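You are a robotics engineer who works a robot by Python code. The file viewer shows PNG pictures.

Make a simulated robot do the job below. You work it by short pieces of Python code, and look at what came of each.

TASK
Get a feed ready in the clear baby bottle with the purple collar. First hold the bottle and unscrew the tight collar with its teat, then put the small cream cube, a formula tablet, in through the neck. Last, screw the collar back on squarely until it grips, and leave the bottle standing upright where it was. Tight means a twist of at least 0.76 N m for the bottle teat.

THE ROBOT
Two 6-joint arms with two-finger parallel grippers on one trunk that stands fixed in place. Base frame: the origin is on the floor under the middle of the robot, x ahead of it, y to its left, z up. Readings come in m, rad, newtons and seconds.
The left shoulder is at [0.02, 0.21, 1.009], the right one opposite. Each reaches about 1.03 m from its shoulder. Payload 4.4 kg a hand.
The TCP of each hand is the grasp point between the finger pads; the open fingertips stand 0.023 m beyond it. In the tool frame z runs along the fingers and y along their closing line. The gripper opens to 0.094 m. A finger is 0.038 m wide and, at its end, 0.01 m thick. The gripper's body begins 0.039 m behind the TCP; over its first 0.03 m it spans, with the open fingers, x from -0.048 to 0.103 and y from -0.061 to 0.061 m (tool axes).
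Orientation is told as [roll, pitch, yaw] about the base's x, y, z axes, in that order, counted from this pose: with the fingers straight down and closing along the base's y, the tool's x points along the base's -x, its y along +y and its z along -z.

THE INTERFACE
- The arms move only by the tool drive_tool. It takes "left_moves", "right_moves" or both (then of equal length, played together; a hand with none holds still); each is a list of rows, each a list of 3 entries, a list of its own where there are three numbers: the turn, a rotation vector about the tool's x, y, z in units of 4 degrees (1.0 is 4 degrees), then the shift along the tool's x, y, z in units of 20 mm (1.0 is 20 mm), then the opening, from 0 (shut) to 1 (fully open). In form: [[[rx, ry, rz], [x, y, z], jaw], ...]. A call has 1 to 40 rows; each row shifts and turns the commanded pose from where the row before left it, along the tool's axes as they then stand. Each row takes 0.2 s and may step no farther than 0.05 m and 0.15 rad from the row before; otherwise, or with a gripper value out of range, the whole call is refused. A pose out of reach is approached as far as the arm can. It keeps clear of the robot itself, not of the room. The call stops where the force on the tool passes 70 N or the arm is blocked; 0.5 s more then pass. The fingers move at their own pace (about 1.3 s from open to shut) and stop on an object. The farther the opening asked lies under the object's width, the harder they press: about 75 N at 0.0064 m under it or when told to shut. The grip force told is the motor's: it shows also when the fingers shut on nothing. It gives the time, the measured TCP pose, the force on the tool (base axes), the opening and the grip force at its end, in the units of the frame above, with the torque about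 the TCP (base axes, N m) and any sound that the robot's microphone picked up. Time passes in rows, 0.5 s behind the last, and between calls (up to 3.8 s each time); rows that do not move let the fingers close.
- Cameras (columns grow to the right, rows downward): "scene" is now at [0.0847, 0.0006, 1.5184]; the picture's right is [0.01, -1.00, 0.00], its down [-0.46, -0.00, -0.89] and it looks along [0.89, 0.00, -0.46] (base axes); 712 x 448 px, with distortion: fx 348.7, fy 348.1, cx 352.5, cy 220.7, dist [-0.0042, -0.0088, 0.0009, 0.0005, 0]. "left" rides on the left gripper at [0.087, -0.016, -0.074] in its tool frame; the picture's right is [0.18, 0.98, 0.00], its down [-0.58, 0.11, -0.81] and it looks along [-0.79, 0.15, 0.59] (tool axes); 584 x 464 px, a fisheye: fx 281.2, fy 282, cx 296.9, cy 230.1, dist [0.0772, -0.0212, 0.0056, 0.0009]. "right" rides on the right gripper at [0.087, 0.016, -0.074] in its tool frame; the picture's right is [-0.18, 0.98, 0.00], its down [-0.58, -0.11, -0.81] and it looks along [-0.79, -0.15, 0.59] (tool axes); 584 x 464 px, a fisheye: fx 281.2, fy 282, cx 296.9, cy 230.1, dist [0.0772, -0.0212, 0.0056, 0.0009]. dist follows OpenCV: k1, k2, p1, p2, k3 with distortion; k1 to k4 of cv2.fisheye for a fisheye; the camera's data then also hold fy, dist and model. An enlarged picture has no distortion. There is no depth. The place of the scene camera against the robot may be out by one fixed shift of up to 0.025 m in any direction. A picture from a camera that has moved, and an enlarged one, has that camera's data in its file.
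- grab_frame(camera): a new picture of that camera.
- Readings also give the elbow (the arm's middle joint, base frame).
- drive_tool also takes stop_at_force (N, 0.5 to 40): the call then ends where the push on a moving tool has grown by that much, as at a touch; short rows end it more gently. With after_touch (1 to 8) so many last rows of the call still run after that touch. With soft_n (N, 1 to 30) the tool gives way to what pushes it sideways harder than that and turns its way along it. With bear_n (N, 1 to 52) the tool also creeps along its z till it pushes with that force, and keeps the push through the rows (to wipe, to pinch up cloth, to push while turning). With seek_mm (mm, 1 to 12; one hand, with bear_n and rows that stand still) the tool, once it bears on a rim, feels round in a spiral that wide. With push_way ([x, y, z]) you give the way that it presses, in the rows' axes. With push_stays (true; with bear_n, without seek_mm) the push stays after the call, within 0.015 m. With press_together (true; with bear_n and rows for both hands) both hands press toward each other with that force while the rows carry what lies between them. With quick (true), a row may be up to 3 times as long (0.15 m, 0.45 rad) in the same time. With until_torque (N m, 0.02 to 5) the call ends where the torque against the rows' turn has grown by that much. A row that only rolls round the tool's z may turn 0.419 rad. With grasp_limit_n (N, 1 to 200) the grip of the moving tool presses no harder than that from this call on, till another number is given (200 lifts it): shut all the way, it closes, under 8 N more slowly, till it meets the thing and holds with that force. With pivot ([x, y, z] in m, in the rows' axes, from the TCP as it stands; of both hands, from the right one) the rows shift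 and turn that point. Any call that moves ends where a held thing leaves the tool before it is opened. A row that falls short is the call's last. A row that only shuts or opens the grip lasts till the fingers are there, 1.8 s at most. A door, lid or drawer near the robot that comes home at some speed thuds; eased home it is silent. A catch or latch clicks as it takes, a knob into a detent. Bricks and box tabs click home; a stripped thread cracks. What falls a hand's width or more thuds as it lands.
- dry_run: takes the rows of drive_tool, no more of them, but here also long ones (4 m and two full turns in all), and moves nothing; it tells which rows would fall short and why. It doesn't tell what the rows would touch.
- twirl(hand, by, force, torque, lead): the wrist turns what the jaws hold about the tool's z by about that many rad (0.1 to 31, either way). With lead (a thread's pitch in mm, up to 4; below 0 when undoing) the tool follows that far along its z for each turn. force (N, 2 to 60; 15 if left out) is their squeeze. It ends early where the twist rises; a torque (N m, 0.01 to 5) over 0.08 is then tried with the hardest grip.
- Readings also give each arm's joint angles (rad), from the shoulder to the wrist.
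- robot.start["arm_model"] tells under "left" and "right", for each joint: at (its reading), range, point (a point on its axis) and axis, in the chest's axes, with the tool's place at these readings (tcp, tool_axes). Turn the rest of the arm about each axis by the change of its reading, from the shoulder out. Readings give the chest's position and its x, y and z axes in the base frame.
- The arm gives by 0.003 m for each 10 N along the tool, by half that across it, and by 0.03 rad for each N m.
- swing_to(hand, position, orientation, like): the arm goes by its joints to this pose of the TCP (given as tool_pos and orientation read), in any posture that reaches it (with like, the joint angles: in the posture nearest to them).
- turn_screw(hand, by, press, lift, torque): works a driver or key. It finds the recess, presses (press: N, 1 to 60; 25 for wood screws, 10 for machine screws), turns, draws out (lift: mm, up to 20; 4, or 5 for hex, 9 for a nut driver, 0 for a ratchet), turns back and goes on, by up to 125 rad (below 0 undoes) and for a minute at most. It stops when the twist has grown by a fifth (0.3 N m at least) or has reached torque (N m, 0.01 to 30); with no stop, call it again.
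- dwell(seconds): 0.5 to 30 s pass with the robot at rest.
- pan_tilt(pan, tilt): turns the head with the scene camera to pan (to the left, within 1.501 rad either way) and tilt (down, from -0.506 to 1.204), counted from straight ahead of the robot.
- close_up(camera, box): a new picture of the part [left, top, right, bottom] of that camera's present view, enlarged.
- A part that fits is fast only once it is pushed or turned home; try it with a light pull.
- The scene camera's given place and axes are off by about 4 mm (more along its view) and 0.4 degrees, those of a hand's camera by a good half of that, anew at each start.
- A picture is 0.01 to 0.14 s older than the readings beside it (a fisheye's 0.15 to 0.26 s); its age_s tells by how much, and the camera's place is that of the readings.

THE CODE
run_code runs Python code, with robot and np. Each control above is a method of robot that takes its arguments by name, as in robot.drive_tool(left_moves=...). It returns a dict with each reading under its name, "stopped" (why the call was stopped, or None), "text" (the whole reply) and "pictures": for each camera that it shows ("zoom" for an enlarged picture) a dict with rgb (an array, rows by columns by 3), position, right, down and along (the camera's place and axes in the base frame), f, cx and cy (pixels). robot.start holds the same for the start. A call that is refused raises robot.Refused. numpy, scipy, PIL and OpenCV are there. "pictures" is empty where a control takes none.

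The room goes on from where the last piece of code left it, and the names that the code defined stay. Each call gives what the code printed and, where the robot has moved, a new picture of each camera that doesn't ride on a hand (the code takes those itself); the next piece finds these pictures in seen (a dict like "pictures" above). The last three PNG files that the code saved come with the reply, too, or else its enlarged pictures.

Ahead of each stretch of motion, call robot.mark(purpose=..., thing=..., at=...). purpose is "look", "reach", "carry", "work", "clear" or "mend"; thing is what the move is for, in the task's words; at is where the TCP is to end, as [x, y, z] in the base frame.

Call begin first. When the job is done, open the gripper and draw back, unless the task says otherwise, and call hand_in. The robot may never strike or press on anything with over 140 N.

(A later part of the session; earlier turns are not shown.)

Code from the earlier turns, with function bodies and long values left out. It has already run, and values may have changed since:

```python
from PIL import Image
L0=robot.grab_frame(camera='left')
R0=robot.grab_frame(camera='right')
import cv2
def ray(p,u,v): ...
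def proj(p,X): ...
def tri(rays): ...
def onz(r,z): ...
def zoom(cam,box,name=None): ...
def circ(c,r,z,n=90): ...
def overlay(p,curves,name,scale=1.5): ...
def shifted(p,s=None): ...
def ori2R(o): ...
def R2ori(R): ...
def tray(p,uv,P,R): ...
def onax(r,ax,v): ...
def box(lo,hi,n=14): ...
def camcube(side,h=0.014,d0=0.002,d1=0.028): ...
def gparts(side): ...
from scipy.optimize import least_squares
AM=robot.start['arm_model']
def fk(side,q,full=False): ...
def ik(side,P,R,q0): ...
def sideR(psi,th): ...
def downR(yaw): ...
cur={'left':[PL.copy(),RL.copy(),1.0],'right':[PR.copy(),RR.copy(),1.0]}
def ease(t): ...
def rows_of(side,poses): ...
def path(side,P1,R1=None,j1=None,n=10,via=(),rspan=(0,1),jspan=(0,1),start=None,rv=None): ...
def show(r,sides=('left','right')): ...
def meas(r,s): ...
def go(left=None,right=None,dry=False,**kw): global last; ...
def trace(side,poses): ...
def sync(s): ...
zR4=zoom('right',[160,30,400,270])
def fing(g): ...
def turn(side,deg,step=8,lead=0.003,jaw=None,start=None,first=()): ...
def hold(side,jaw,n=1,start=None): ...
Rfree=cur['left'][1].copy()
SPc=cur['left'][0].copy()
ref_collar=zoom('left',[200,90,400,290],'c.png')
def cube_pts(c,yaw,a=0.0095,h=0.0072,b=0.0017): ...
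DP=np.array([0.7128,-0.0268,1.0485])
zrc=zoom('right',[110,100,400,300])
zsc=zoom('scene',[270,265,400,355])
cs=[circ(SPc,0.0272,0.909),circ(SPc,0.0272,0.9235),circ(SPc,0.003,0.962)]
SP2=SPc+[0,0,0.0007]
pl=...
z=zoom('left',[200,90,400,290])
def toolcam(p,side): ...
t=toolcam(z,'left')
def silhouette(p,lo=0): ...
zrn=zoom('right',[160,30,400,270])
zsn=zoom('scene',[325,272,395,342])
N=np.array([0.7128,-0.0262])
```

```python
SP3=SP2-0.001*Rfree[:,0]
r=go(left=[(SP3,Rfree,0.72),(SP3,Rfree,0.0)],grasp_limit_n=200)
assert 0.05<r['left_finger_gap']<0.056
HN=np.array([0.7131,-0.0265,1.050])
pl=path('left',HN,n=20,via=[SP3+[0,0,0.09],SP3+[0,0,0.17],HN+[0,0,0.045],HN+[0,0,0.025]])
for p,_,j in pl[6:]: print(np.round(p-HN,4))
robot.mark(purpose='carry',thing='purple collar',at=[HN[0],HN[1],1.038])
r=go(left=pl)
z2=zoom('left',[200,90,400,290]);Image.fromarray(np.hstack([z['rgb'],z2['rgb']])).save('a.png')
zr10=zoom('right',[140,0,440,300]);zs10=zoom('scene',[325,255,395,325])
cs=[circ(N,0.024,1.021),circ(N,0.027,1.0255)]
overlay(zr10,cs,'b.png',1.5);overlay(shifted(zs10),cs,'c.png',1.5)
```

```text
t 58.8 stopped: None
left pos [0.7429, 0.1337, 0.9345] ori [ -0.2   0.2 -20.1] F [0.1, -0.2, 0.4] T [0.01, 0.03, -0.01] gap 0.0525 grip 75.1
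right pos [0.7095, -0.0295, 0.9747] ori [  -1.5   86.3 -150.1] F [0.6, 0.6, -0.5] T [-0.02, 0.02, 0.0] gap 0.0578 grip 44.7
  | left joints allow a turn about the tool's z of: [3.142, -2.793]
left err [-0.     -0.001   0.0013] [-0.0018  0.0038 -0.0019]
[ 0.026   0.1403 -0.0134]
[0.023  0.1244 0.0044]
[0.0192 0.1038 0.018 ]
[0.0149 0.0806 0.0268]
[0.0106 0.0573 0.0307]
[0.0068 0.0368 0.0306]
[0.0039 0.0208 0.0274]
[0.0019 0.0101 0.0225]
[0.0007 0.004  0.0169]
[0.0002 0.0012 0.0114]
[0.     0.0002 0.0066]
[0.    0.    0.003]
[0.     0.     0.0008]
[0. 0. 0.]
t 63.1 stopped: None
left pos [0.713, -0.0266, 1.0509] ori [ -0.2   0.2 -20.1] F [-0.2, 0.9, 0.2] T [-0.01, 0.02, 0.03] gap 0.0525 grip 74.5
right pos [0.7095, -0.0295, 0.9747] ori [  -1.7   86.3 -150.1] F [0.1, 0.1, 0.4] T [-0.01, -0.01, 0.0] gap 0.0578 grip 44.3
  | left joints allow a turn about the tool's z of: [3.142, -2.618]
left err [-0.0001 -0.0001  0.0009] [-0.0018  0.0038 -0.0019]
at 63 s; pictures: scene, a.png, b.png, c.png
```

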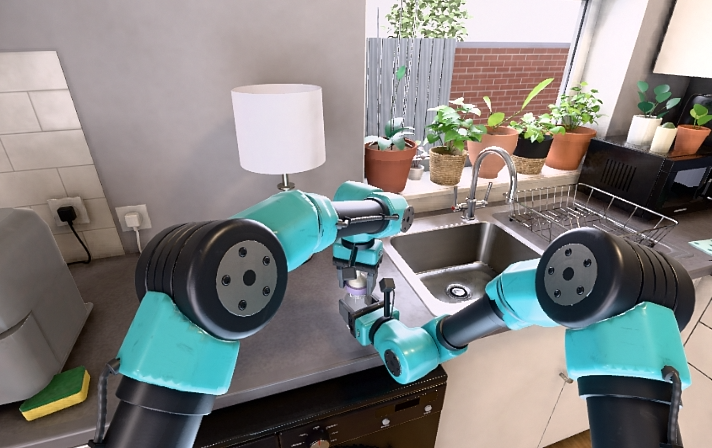

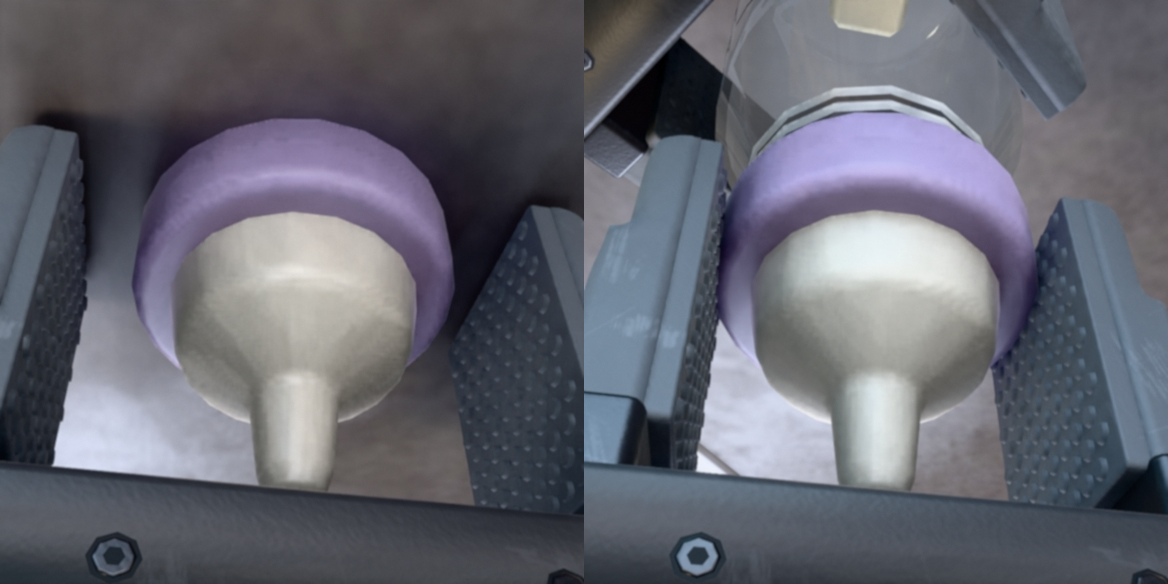

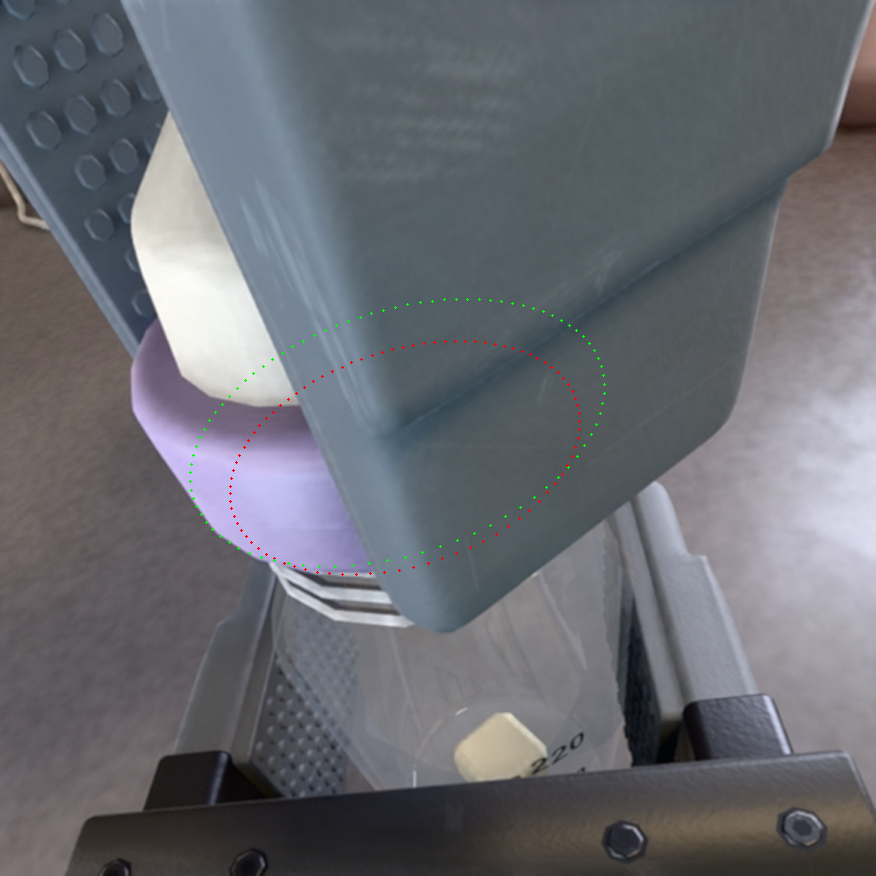

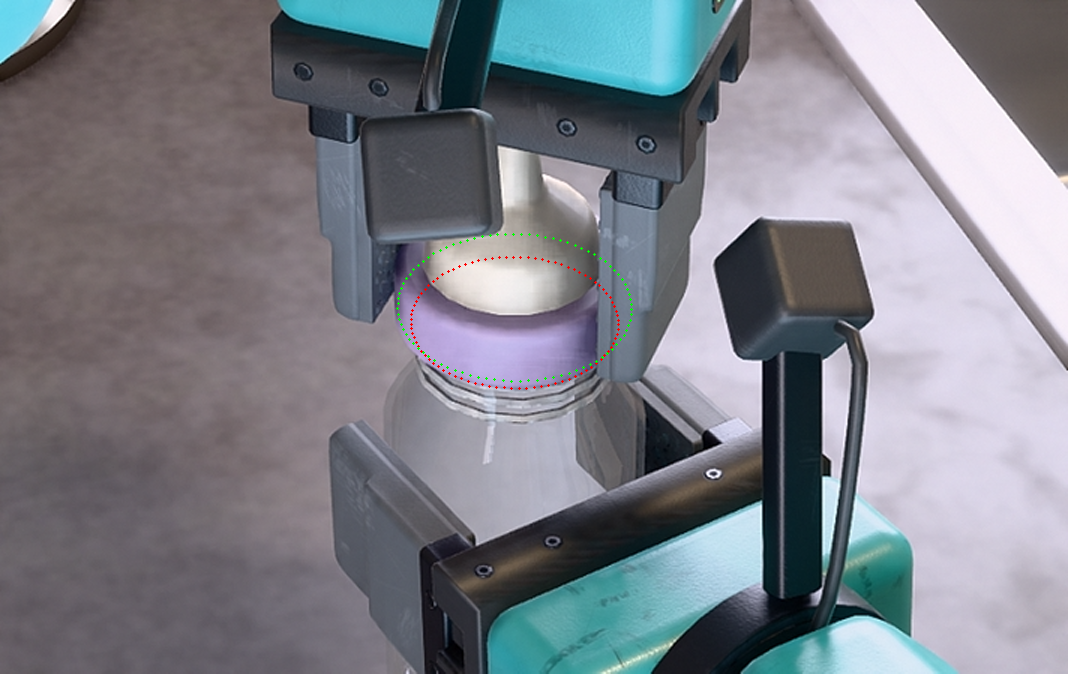

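```python
HN2=HN+[0.0005,-0.0005,0]
pl=[(HN2-[0,0,0.002*k],Rfree,0) for k in range(1,10)]
r=go(left=pl,stop_at_force=4)
z3=zoom('left',[200,90,400,290]);Image.fromarray(np.hstack([z2['rgb'],z3['rgb']])).save('a.png')
Image.fromarray(robot.grab_frame(camera='right')['pictures']['right']['rgb']).save('b.png')
zs5=zoom('scene',[313,245,410,330],'c.png')
```

```text
t 64.4 stopped: stopped in row 4 (left hand): the force on the tool changed by as much as was asked; the commanded pose now lies on the row's line, as far along as the tool got
left pos [0.7129, -0.0266, 1.0469] ori [ -0.2   0.2 -20.1] F [0.6, -0.4, 0.1] T [0.0, 0.02, 0.0] gap 0.0525 grip 74.1
right pos [0.7094, -0.0295, 0.9746] ori [  -1.9   86.3 -150.3] F [-0.3, 0.7, -0.9] T [0.0, -0.02, 0.0] gap 0.0578 grip 44.3
  | left joints allow a turn about the tool's z of: [3.142, -2.618]
  | stopped in row 4 (left hand): the force on the tool changed by as much as was asked; the commanded pose now lies on the row's line, as far along as the tool got
left err [-0.0007  0.0004  0.0149] [-0.0027  0.0042 -0.0019]
at 64 s; pictures: scene, a.png, b.png, c.png
```

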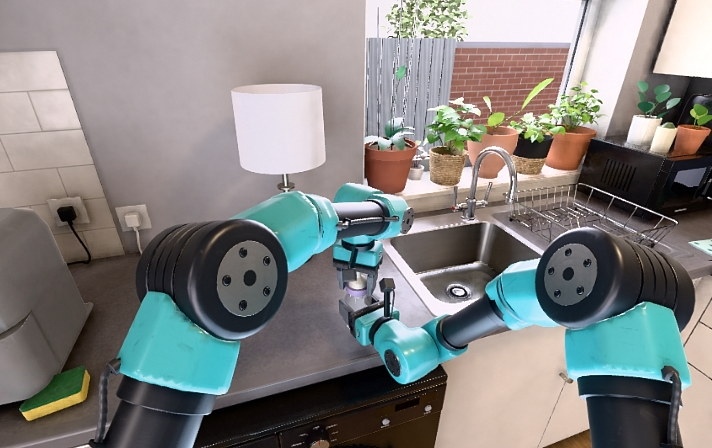

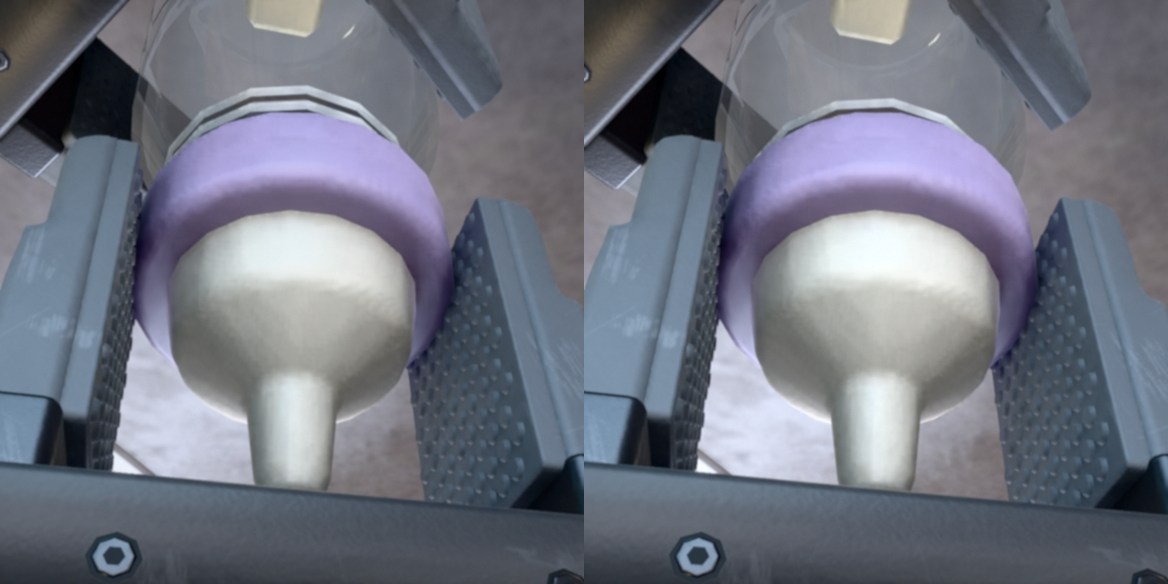

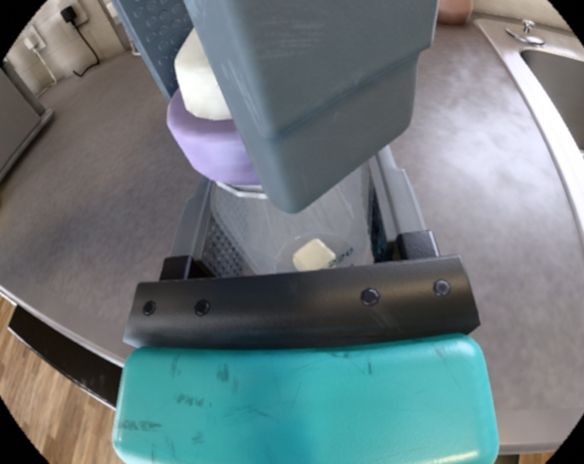

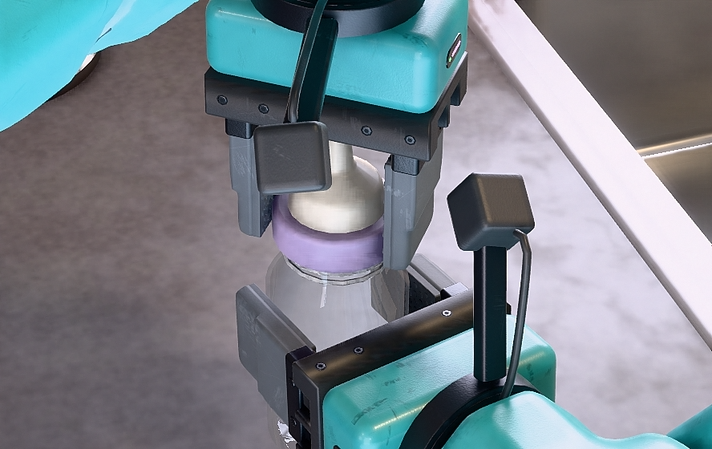

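```python
cur['left']=[np.array([HN2[0],HN2[1],1.0463]),Rfree.copy(),0]
zrA=zoom('right',[160,30,400,270]);zsA=zoom('scene',[325,272,395,342])
from scipy.ndimage import map_coordinates
def edgefit(p,score,c0,r0,z,angs,fixr=None,w=0.003):
    im=cv2.GaussianBlur(score(p['rgb'].astype(np.float32)),(0,0),0.8);pts=[]
    for a in np.radians(angs):
        rr=np.linspace(r0-w,r0+w,121);X=np.stack([c0[0]+rr*np.cos(a),c0[1]+rr*np.sin(a),np.full(121,z)],1)
        q=proj(p,X);v=map_coordinates(im,[q[:,1],q[:,0]],order=1);g=-np.gradient(v);k=np.argmax(g);pts.append(X[k])
    pts=np.array(pts)
    f=lambda x:np.linalg.norm(pts[:,:2]-x[:2],axis=1)-(fixr or x[2])
    s=least_squares(f,[c0[0],c0[1],r0],loss='soft_l1',f_scale=0.0003);return s.x,pts
white=lambda im:im.mean(2);purple=lambda im:(im[...,0]+im[...,2])/2-im[...,1]
np.set_printoptions(precision=5)
xr,p1=edgefit(zrn,white,N,0.024,1.021,np.r_[-50:130:5],w=0.0018);print('rim R cam',xr)
xs,p2=edgefit(shifted(zsn),white,N,0.024,1.021,np.r_[-90:100:5],w=0.0018);print('rim scene',xs)
overlay(zrn,[p1,circ(xr,xr[2],1.021)],'a.png',1.5)
for Rr in (0.0265,0.027):
    cr_,p3=edgefit(zrA,purple,N,0.027,1.0213,np.r_[160:215:3],fixr=Rr);cs_,p4=edgefit(shifted(zsA),purple,N,0.027,1.0213,np.r_[100:220:4],fixr=Rr)
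    print(Rr,'right',cr_[:2]-xr[:2],'scene',cs_[:2]-xs[:2])
overlay(zrA,[p3,circ(xr,0.027,1.0213),circ(xr,0.027,1.035)],'b.png',1.5);overlay(shifted(zsA),[p4,circ(xs,0.027,1.0213),circ(xs,0.027,1.035)],'c.png',2)
```

```text
rim R cam [ 0.71412 -0.02586  0.02367]
rim scene [ 0.71239 -0.02643  0.02307]
0.0265 right [-0.00208 -0.00158] scene [-0.00188  0.00072]
0.027 right [-0.00157 -0.00155] scene [-0.00134  0.0005 ]
at 64 s; pictures: a.png, b.png, c.png
```

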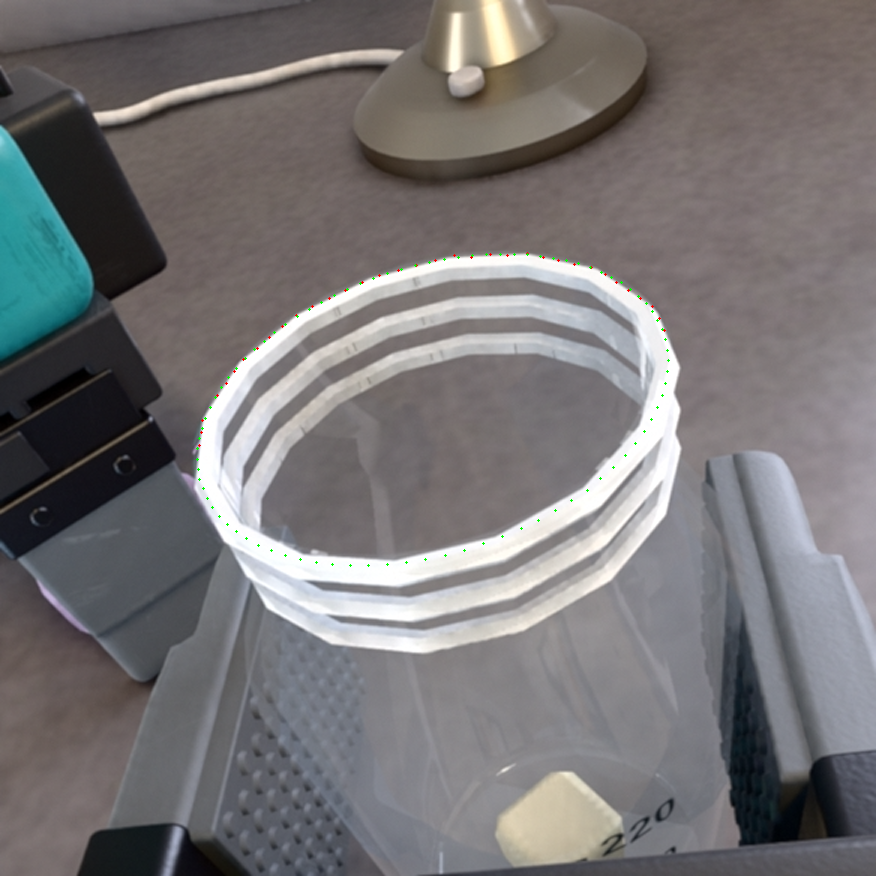

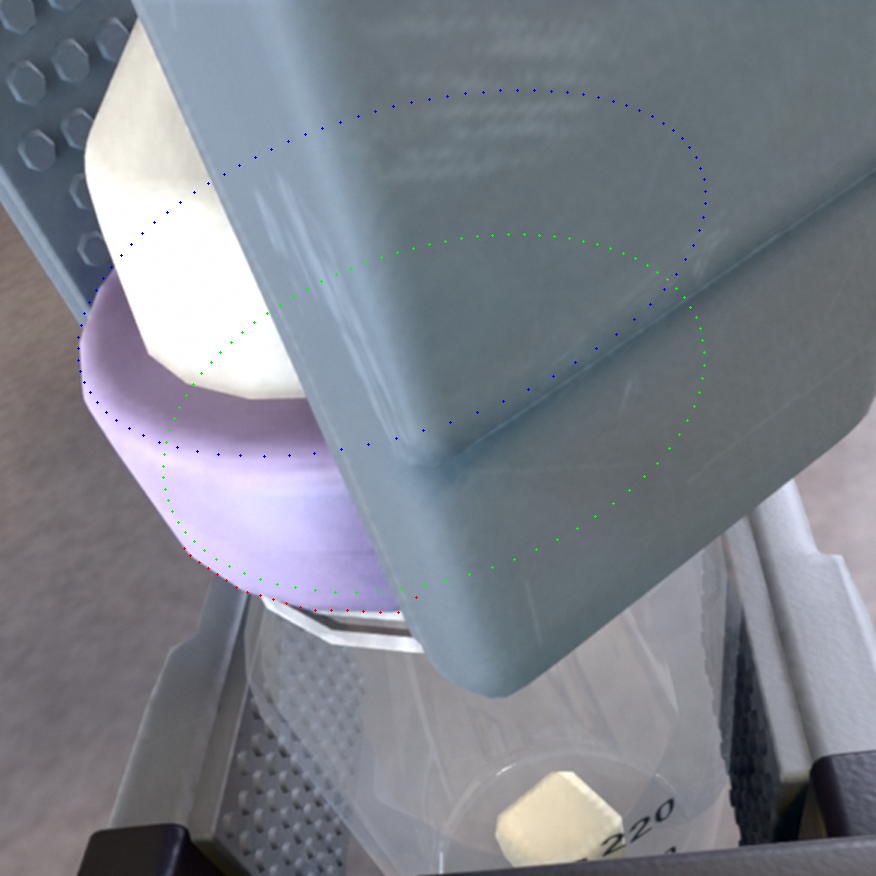

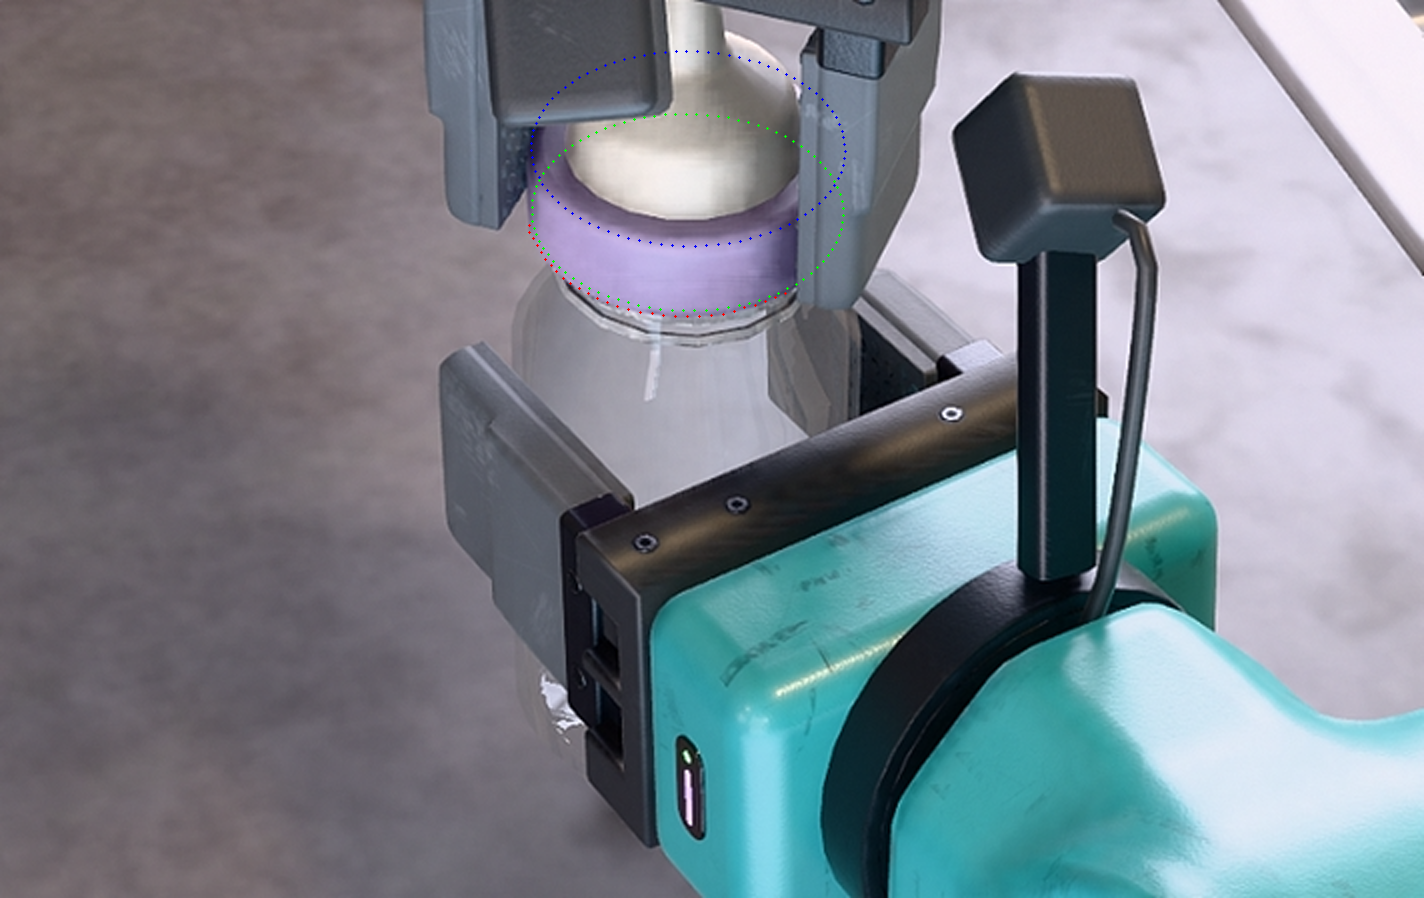

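```python
HN3=cur['left'][0]+[0.0015,-0.0006,0.0005]
robot.mark(purpose='carry',thing='purple collar',at=[HN3[0],HN3[1],1.039])
pl=[(HN3,Rfree,0)]+[(HN3-[0,0,0.0015*k],Rfree,0) for k in range(1,10)]
r=go(left=pl,stop_at_force=4)
z4=zoom('left',[200,90,400,290]);Image.fromarray(np.hstack([z3['rgb'],z4['rgb']])).save('a.png')
Image.fromarray(robot.grab_frame(camera='right')['pictures']['right']['rgb']).save('b.png')
zs5=zoom('scene',[313,245,410,330],'c.png')
```

```text
t 65.7 stopped: stopped in row 4 (left hand): the force on the tool changed by as much as was asked; the commanded pose now lies on the row's line, as far along as the tool got
left pos [0.7143, -0.0272, 1.048] ori [ -0.2   0.2 -20.1] F [0.2, -0.2, 0.2] T [0.01, 0.01, -0.01] gap 0.0525 grip 74.7
right pos [0.7095, -0.0294, 0.9746] ori [  -1.6   86.3 -150.1] F [0.1, 0.8, -0.3] T [0.01, 0.0, -0.01] gap 0.0578 grip 44.6
  | left joints allow a turn about the tool's z of: [3.142, -2.618]
  | stopped in row 4 (left hand): the force on the tool changed by as much as was asked; the commanded pose now lies on the row's line, as far along as the tool got
left err [-0.0008  0.0004  0.0147] [-0.00273  0.00419 -0.00193]
at 66 s; pictures: scene, a.png, b.png, c.png
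```

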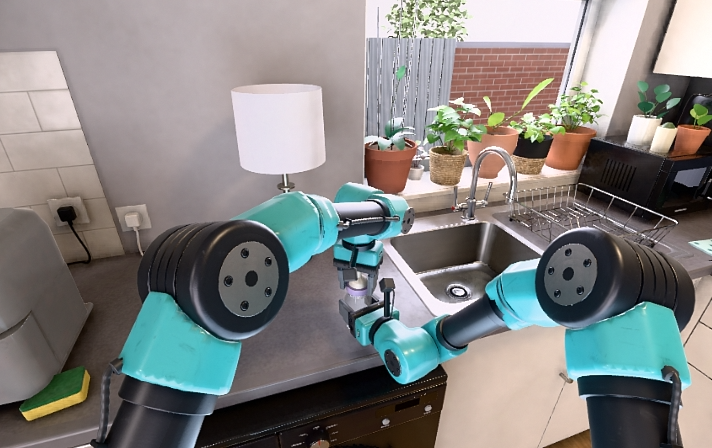

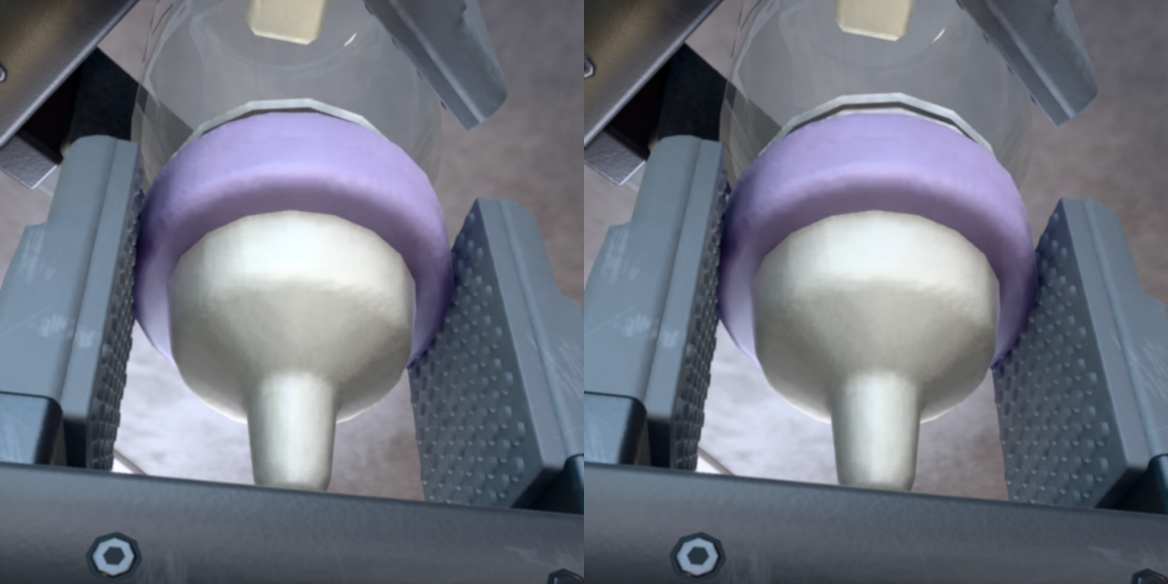

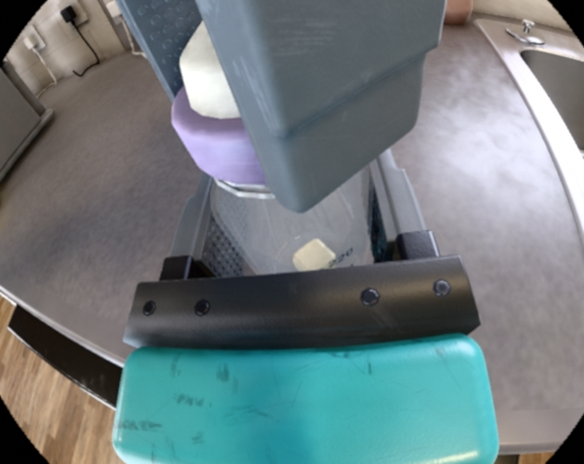

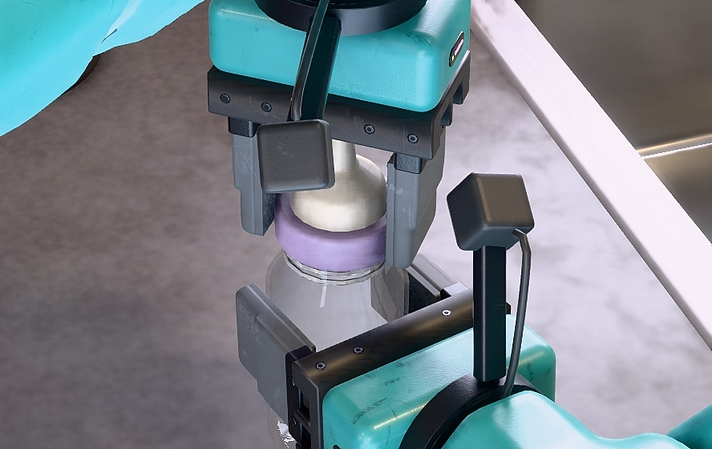

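```python
cur['left']=[np.array([HN3[0],HN3[1],1.047]),Rfree.copy(),0]
robot.mark(purpose='work',thing='purple collar',at=[0.7137,-0.027,1.039])
r=go(left=hold('left',0,5),bear_n=8,seek_mm=3)
z5=zoom('left',[200,90,400,290]);Image.fromarray(np.hstack([z4['rgb'],z5['rgb']])).save('a.png')
Image.fromarray(robot.grab_frame(camera='right')['pictures']['right']['rgb']).save('b.png')
zs5=zoom('scene',[313,245,410,330],'c.png')
```

```text
t 71.7 stopped: stopped in row 5 (left hand): it sank and bears again, or is held from two sides; the commanded pose is now the measured one
left pos [0.7119, -0.0275, 1.0384] ori [ -0.1   0.1 -20.1] F [0.4, 0.2, 1.1] T [0.06, 0.01, -0.01] gap 0.0525 grip 74.9
right pos [0.7108, -0.0288, 0.9765] ori [  -1.5   86.2 -150.1] F [0.2, -0.1, 1.7] T [0.01, 0.05, -0.01] gap 0.0578 grip 43.9
  | left joints allow a turn about the tool's z of: [3.142, -2.618]
  | the left tool went since the first touch: [-0.002, 0.0006, -0.0077]
  | stopped in row 5 (left hand): it sank and bears again, or is held from two sides; the commanded pose is now the measured one
left err [-0.0032  0.0001 -0.0086] [-0.00119  0.00256 -0.00193]
at 72 s; pictures: scene, a.png, b.png, c.png
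```

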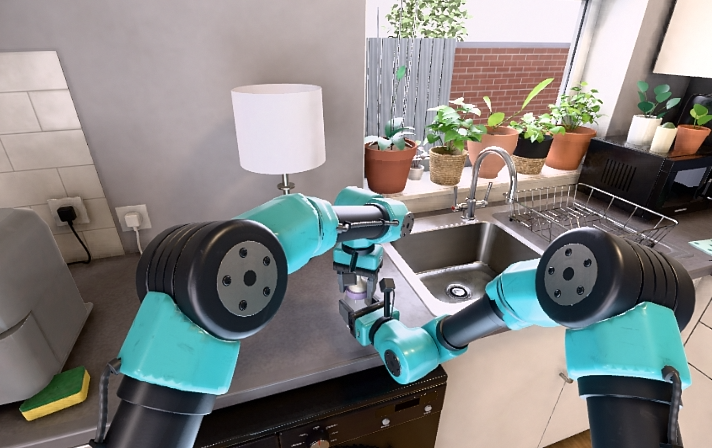

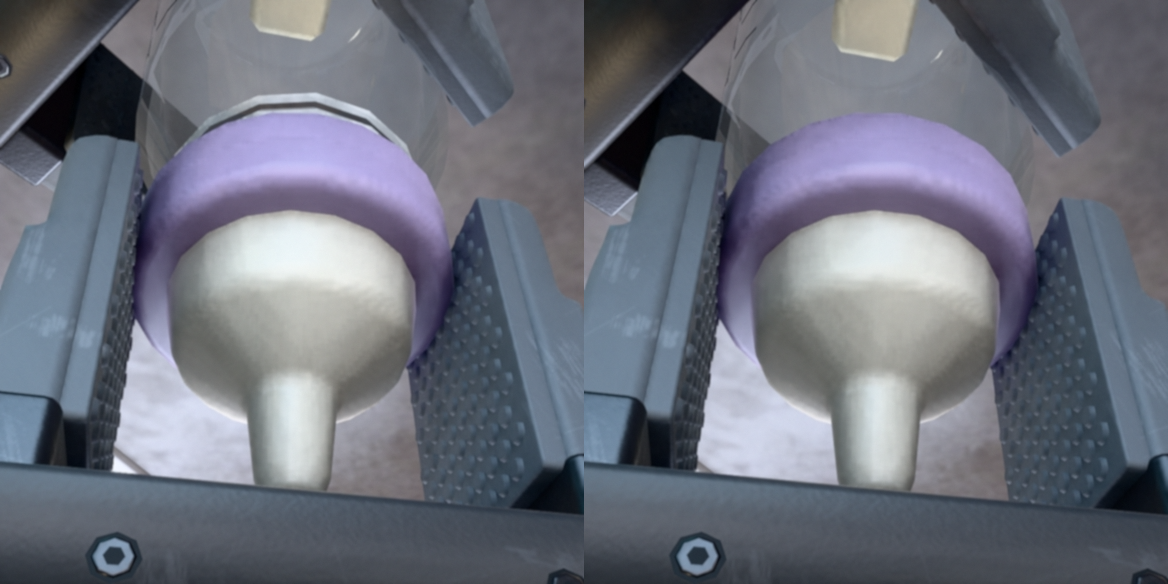

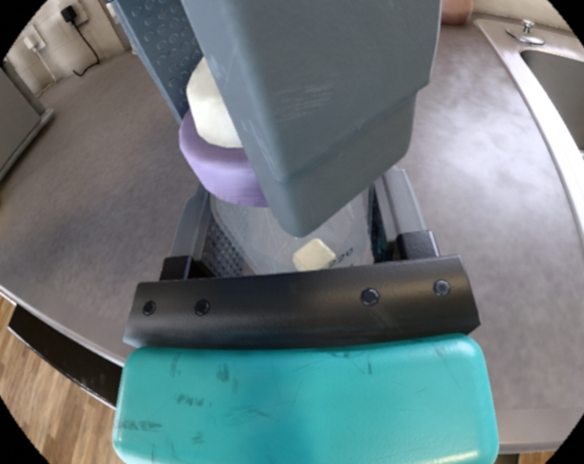

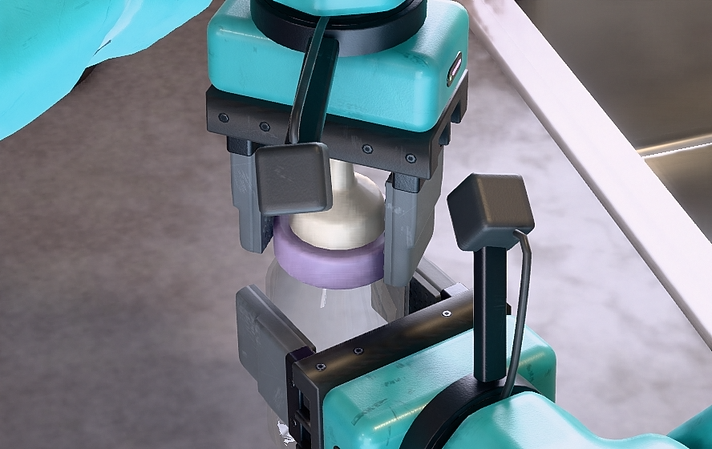

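```python
print(cur['left'])
robot.mark(purpose='work',thing='purple collar',at=[0.712,-0.0275,1.036])
P_,R_,_=cur['left']
pl=turn('left',-170,first=(2,4,6),start=(P_-[0,0,0.0006],R_,0))
r=go(left=pl,until_torque=0.4)
Image.fromarray(robot.grab_frame(camera='right')['pictures']['right']['rgb']).save('b.png')
zs5=zoom('scene',[313,245,410,330],'c.png')
```

```text
[array([ 0.7119, -0.0275,  1.0384]), array([[-0.93903,  0.34383, -0.00257],
       [ 0.34384,  0.93903, -0.00119],
       [ 0.002  , -0.002  , -1.     ]]), 0]
t 76.6 stopped: None
left pos [0.7117, -0.0272, 1.0378] ori [  0.1   0.6 169.8] F [4.6, -2.9, 3.6] T [-0.02, -0.02, 0.05] gap 0.0525 grip 74.5
right pos [0.7097, -0.0295, 0.9756] ori [   5.5   86.5 -143. ] F [-3.7, 2.8, 0.4] T [-0.1, -0.19, -0.04] gap 0.0578 grip 44.3
  | left joints allow a turn about the tool's z of: [0.175, -5.585]
left err [-0.0002   0.0003   0.00142] [-0.00454 -0.00833 -0.00115]
at 77 s; pictures: scene, b.png, c.png
```

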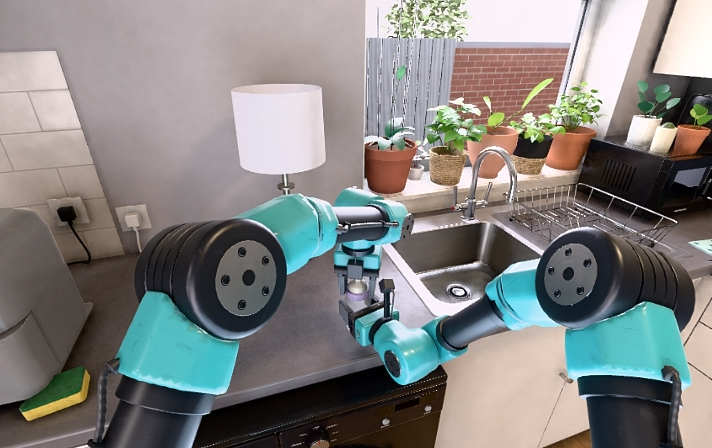

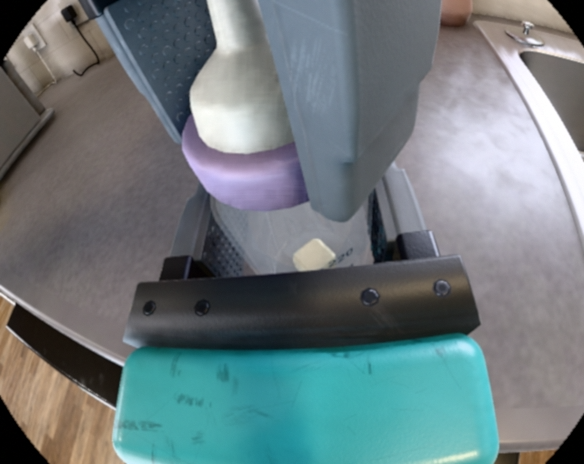

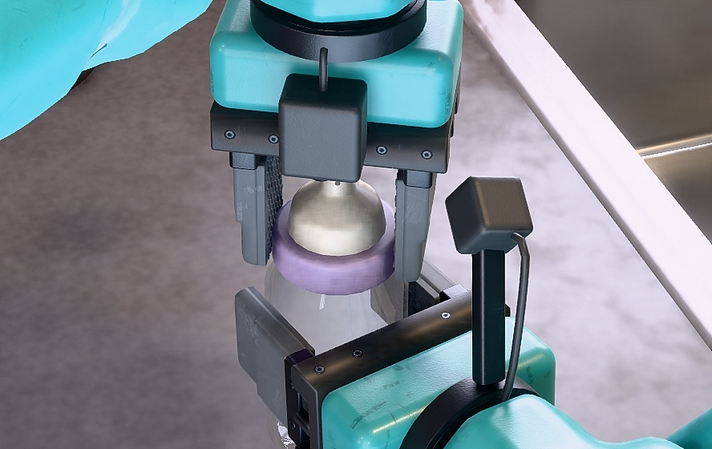

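```python
pl=hold('left',0.69)
P_,R_,_=cur['left'];P_=P_+[0.0009,-0.0005,0]
pl+=turn('left',170,step=22,lead=0,start=(P_,R_,0.69),first=(8,))
pl+=hold('left',0.69,start=pl[-1])
pl+=hold('left',0.0,start=pl[-1])
r=go(left=pl)
P2s,R2s,_=cur['left']
r=go(left=turn('left',-158,step=4,first=(2,)),until_torque=0.18)
Image.fromarray(robot.grab_frame(camera='right')['pictures']['right']['rgb']).save('b.png')
zs5=zoom('scene',[313,245,410,330],'c.png')
```

```text
t 81.2 stopped: None
left pos [0.7111, -0.0286, 1.0377] ori [ -0.2  -0.3 -19.9] F [0.9, 1.7, 0.8] T [-0.02, 0.01, -0.02] gap 0.0536 grip 75.3
right pos [0.7106, -0.0295, 0.9754] ori [  -1.5   86.2 -150.1] F [-0.1, -0.4, 0.5] T [0.04, 0.0, 0.0] gap 0.0578 grip 44.8
  | left joints allow a turn about the tool's z of: [3.142, -2.618]
left err [-0.0017  -0.0006   0.00132] [-0.00462 -0.00683  0.004  ]
t 85.7 stopped: stopped in row 21 (left hand): the torque grew by the amount asked; the commanded pose is now the measured one
left pos [0.7132, -0.0272, 1.0366] ori [  0.   -0.1 -95.8] F [0.8, -0.5, 0.1] T [-0.03, 0.06, -0.27] gap 0.0536 grip 74.3
right pos [0.711, -0.0295, 0.9754] ori [  -2.1   86.3 -150.5] F [-1.1, -0.7, 0.8] T [-0.03, 0.01, 0.28] gap 0.0578 grip 44.7
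  | left joints allow a turn about the tool's z of: [1.92, -4.014]
  | stopped in row 21 (left hand): the torque grew by the amount asked; the commanded pose is now the measured one
left err [0.0004  0.0008  0.00153] [-0.00458  0.0017   1.43662]
at 86 s; pictures: scene, b.png, c.png
```

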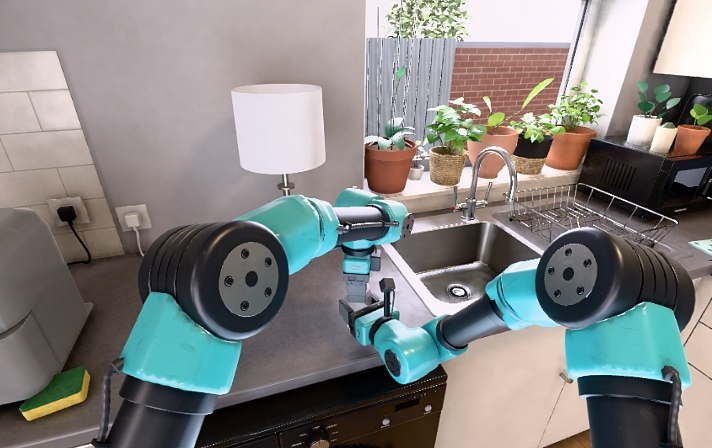

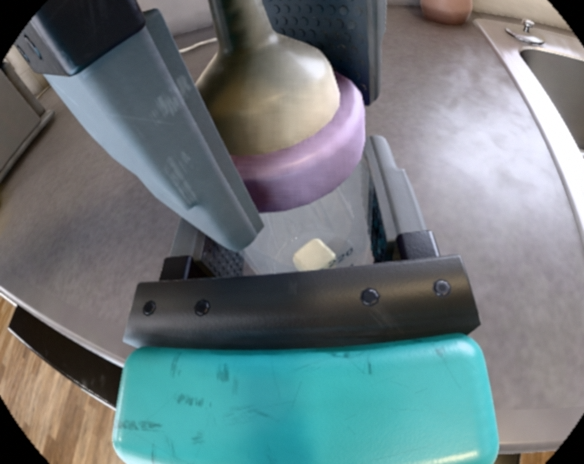

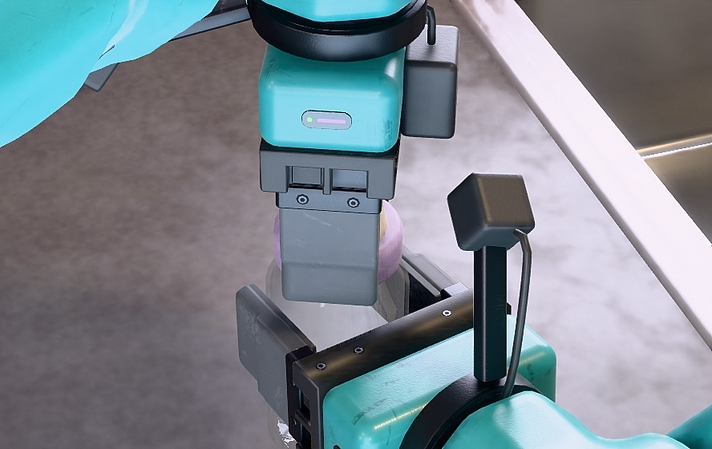

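```python
zb0=zoom('right',[230,180,400,290],'a.png')
r=go(left=turn('left',-6,step=1.5,lead=0.002),until_torque=1.2)
zb1=zoom('right',[230,180,400,290]);Image.fromarray(np.hstack([zb0['rgb'],zb1['rgb']])).save('a.png')
```

```text
t 87.1 stopped: None
left pos [0.7135, -0.0273, 1.0369] ori [  -0.1   -0.1 -100.2] F [0.8, -1.5, 0.2] T [-0.04, -0.02, 0.5] gap 0.0536 grip 74.5
right pos [0.7105, -0.0294, 0.9768] ori [  -0.5   86.2 -149.9] F [0.3, 0.6, 1.1] T [-0.04, -0.05, -0.49] gap 0.0578 grip 44.6
  | left joints allow a turn about the tool's z of: [1.745, -4.014]
left err [ 0.0003  -0.0001   0.00033] [0.00019 0.00098 0.02872]
at 87 s; pictures: scene, a.png
```

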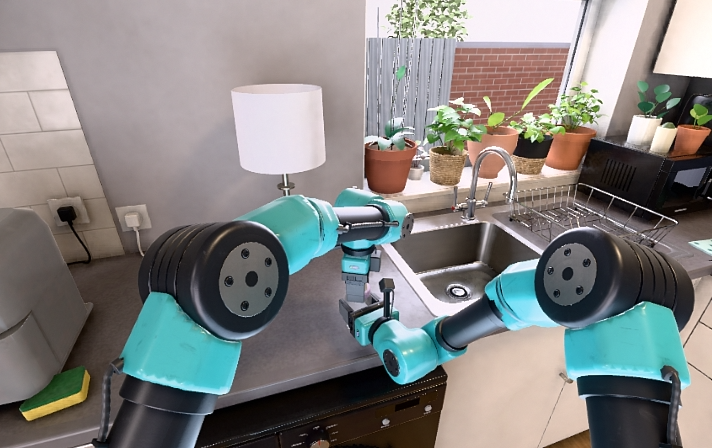

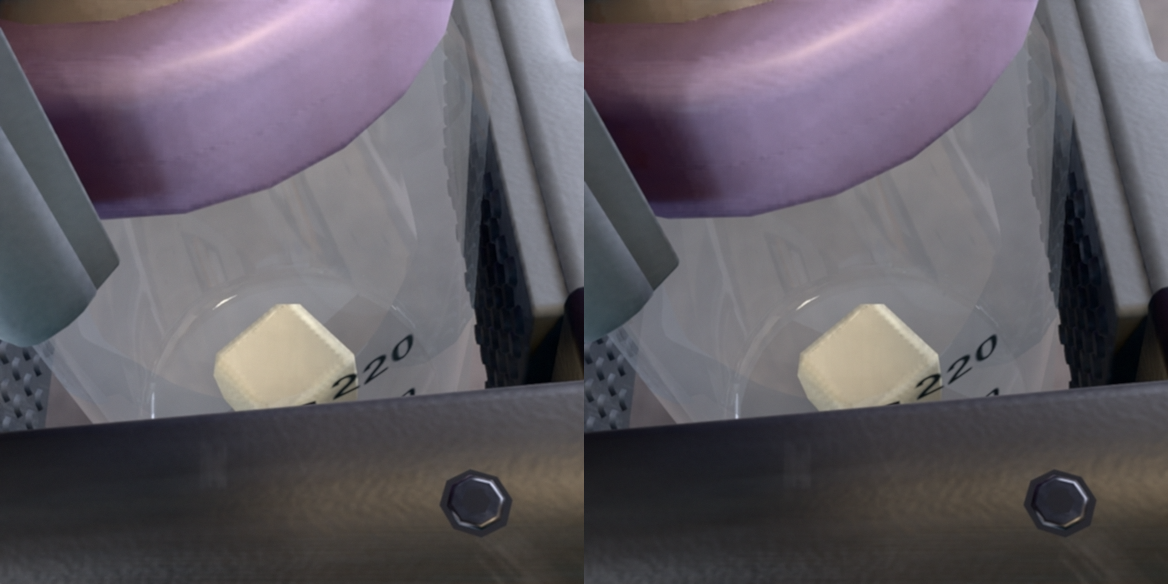

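```python
r=go(left=turn('left',-7,step=1.5,lead=0.002),until_torque=0.6)
zb2=zoom('right',[230,180,400,290]);Image.fromarray(np.hstack([zb1['rgb'],zb2['rgb']])).save('a.png')
```

```text
t 88.3 stopped: None
left pos [0.7133, -0.0276, 1.0365] ori [   0.1   -0.2 -106.9] F [1.8, -1.6, -0.1] T [-0.01, 0.0, 0.89] gap 0.0536 grip 74.6
right pos [0.7104, -0.0297, 0.9765] ori [   0.6   86.5 -149.3] F [-1.3, 1.3, 0.9] T [-0.06, -0.06, -0.86] gap 0.0578 grip 44.7
  | left joints allow a turn about the tool's z of: [1.745, -4.189]
left err [ 0.0001  -0.0004  -0.00003] [-0.00221 -0.00034  0.0329 ]
at 88 s; pictures: scene, a.png
```

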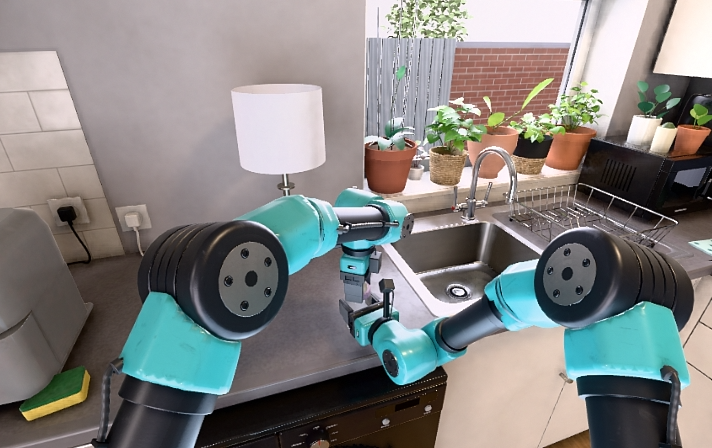

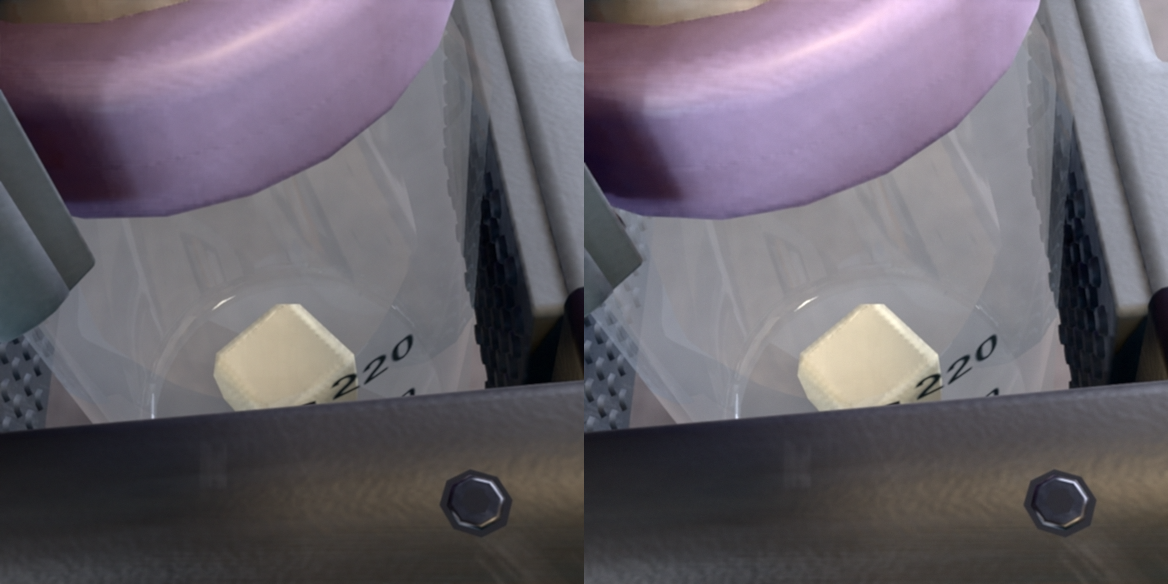

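```python
pl=turn('left',-2,step=1,lead=0.002);pl+=[pl[-1]]*2
r=go(left=pl,until_torque=0.35)
assert r['left_ft_torque'][2]>0.85
P_=cur['left'][0].copy()
LE=np.array([0.60,0.20,1.22])
robot.mark(purpose='clear',thing='purple collar',at=LE.tolist())
r=go(left=hold('left',0.72))
pl=path('left',LE,None,0.72,n=16,via=[P_+[0,0,0.09],P_+[0,0,0.15],P_+[-0.01,0.04,0.18]])
for p,_,j in pl[:9]: print(np.round(p-P_,4))
r=go(left=pl)
zrE=zoom('right',[160,30,400,270]);Image.fromarray(np.hstack([zR4['rgb'],zrE['rgb']])).save('a.png')
zsE=zoom('scene',[325,265,395,335])
overlay(shifted(zsE),[circ(N,0.0272,1.0235),circ(N,0.0272,1.009),circ(N,0.003,1.061)],'b.png',1.5)
```

```text
t 89.1 stopped: None
left pos [0.7133, -0.0276, 1.0365] ori [   0.1   -0.1 -108.5] F [1.8, -1.3, 0.4] T [-0.01, 0.02, 0.98] gap 0.0536 grip 74.6
right pos [0.7103, -0.0297, 0.9765] ori [   1.2   86.4 -149. ] F [-1.4, 0.3, 0.3] T [-0.05, -0.12, -0.95] gap 0.0578 grip 43.6
  | left joints allow a turn about the tool's z of: [1.571, -4.189]
left err [ 0.0001  -0.0004  -0.00002] [-0.00034 -0.00094  0.0398 ]
t 89.7 stopped: None
left pos [0.7132, -0.0276, 1.0365] ori [   0.    -0.2 -110.3] F [0.4, -1.0, -0.6] T [0.01, -0.04, -0.01] gap 0.0674 grip 0.0
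right pos [0.7103, -0.0294, 0.9765] ori [  -1.7   86.3 -150.2] F [-0.4, 0.2, 0.3] T [-0.05, 0.01, -0.02] gap 0.0578 grip 44.6
  | left joints allow a turn about the tool's z of: [1.571, -4.189]
left err [ 0.      -0.0004  -0.00002] [-0.00094  0.00035  0.0088 ]
[-0.      0.      0.0034]
[-0.      0.      0.0134]
[-0.      0.0001  0.0291]
[-0.0002  0.0005  0.0489]
[-0.0006  0.0019  0.0711]
[-0.0018  0.0053  0.094 ]
[-0.0045  0.0122  0.1158]
[-0.0096  0.0242  0.1352]
[-0.0179  0.0427  0.1513]
t 93.2 stopped: None
left pos [0.598, 0.1976, 1.2201] ori [   0.1   -0.2 -110.4] F [-0.6, 0.6, -0.5] T [0.02, 0.03, -0.04] gap 0.0674 grip 0.0
right pos [0.7104, -0.0293, 0.9765] ori [  -1.5   86.4 -150. ] F [0.2, 0.1, -0.1] T [0.0, 0.01, 0.01] gap 0.0578 grip 44.1
  | left joints allow a turn about the tool's z of: [1.396, -4.363]
left err [-0.002  -0.0024  0.0001] [-0.00258 -0.00117  0.00681]
at 93 s; pictures: scene, a.png, b.png
```

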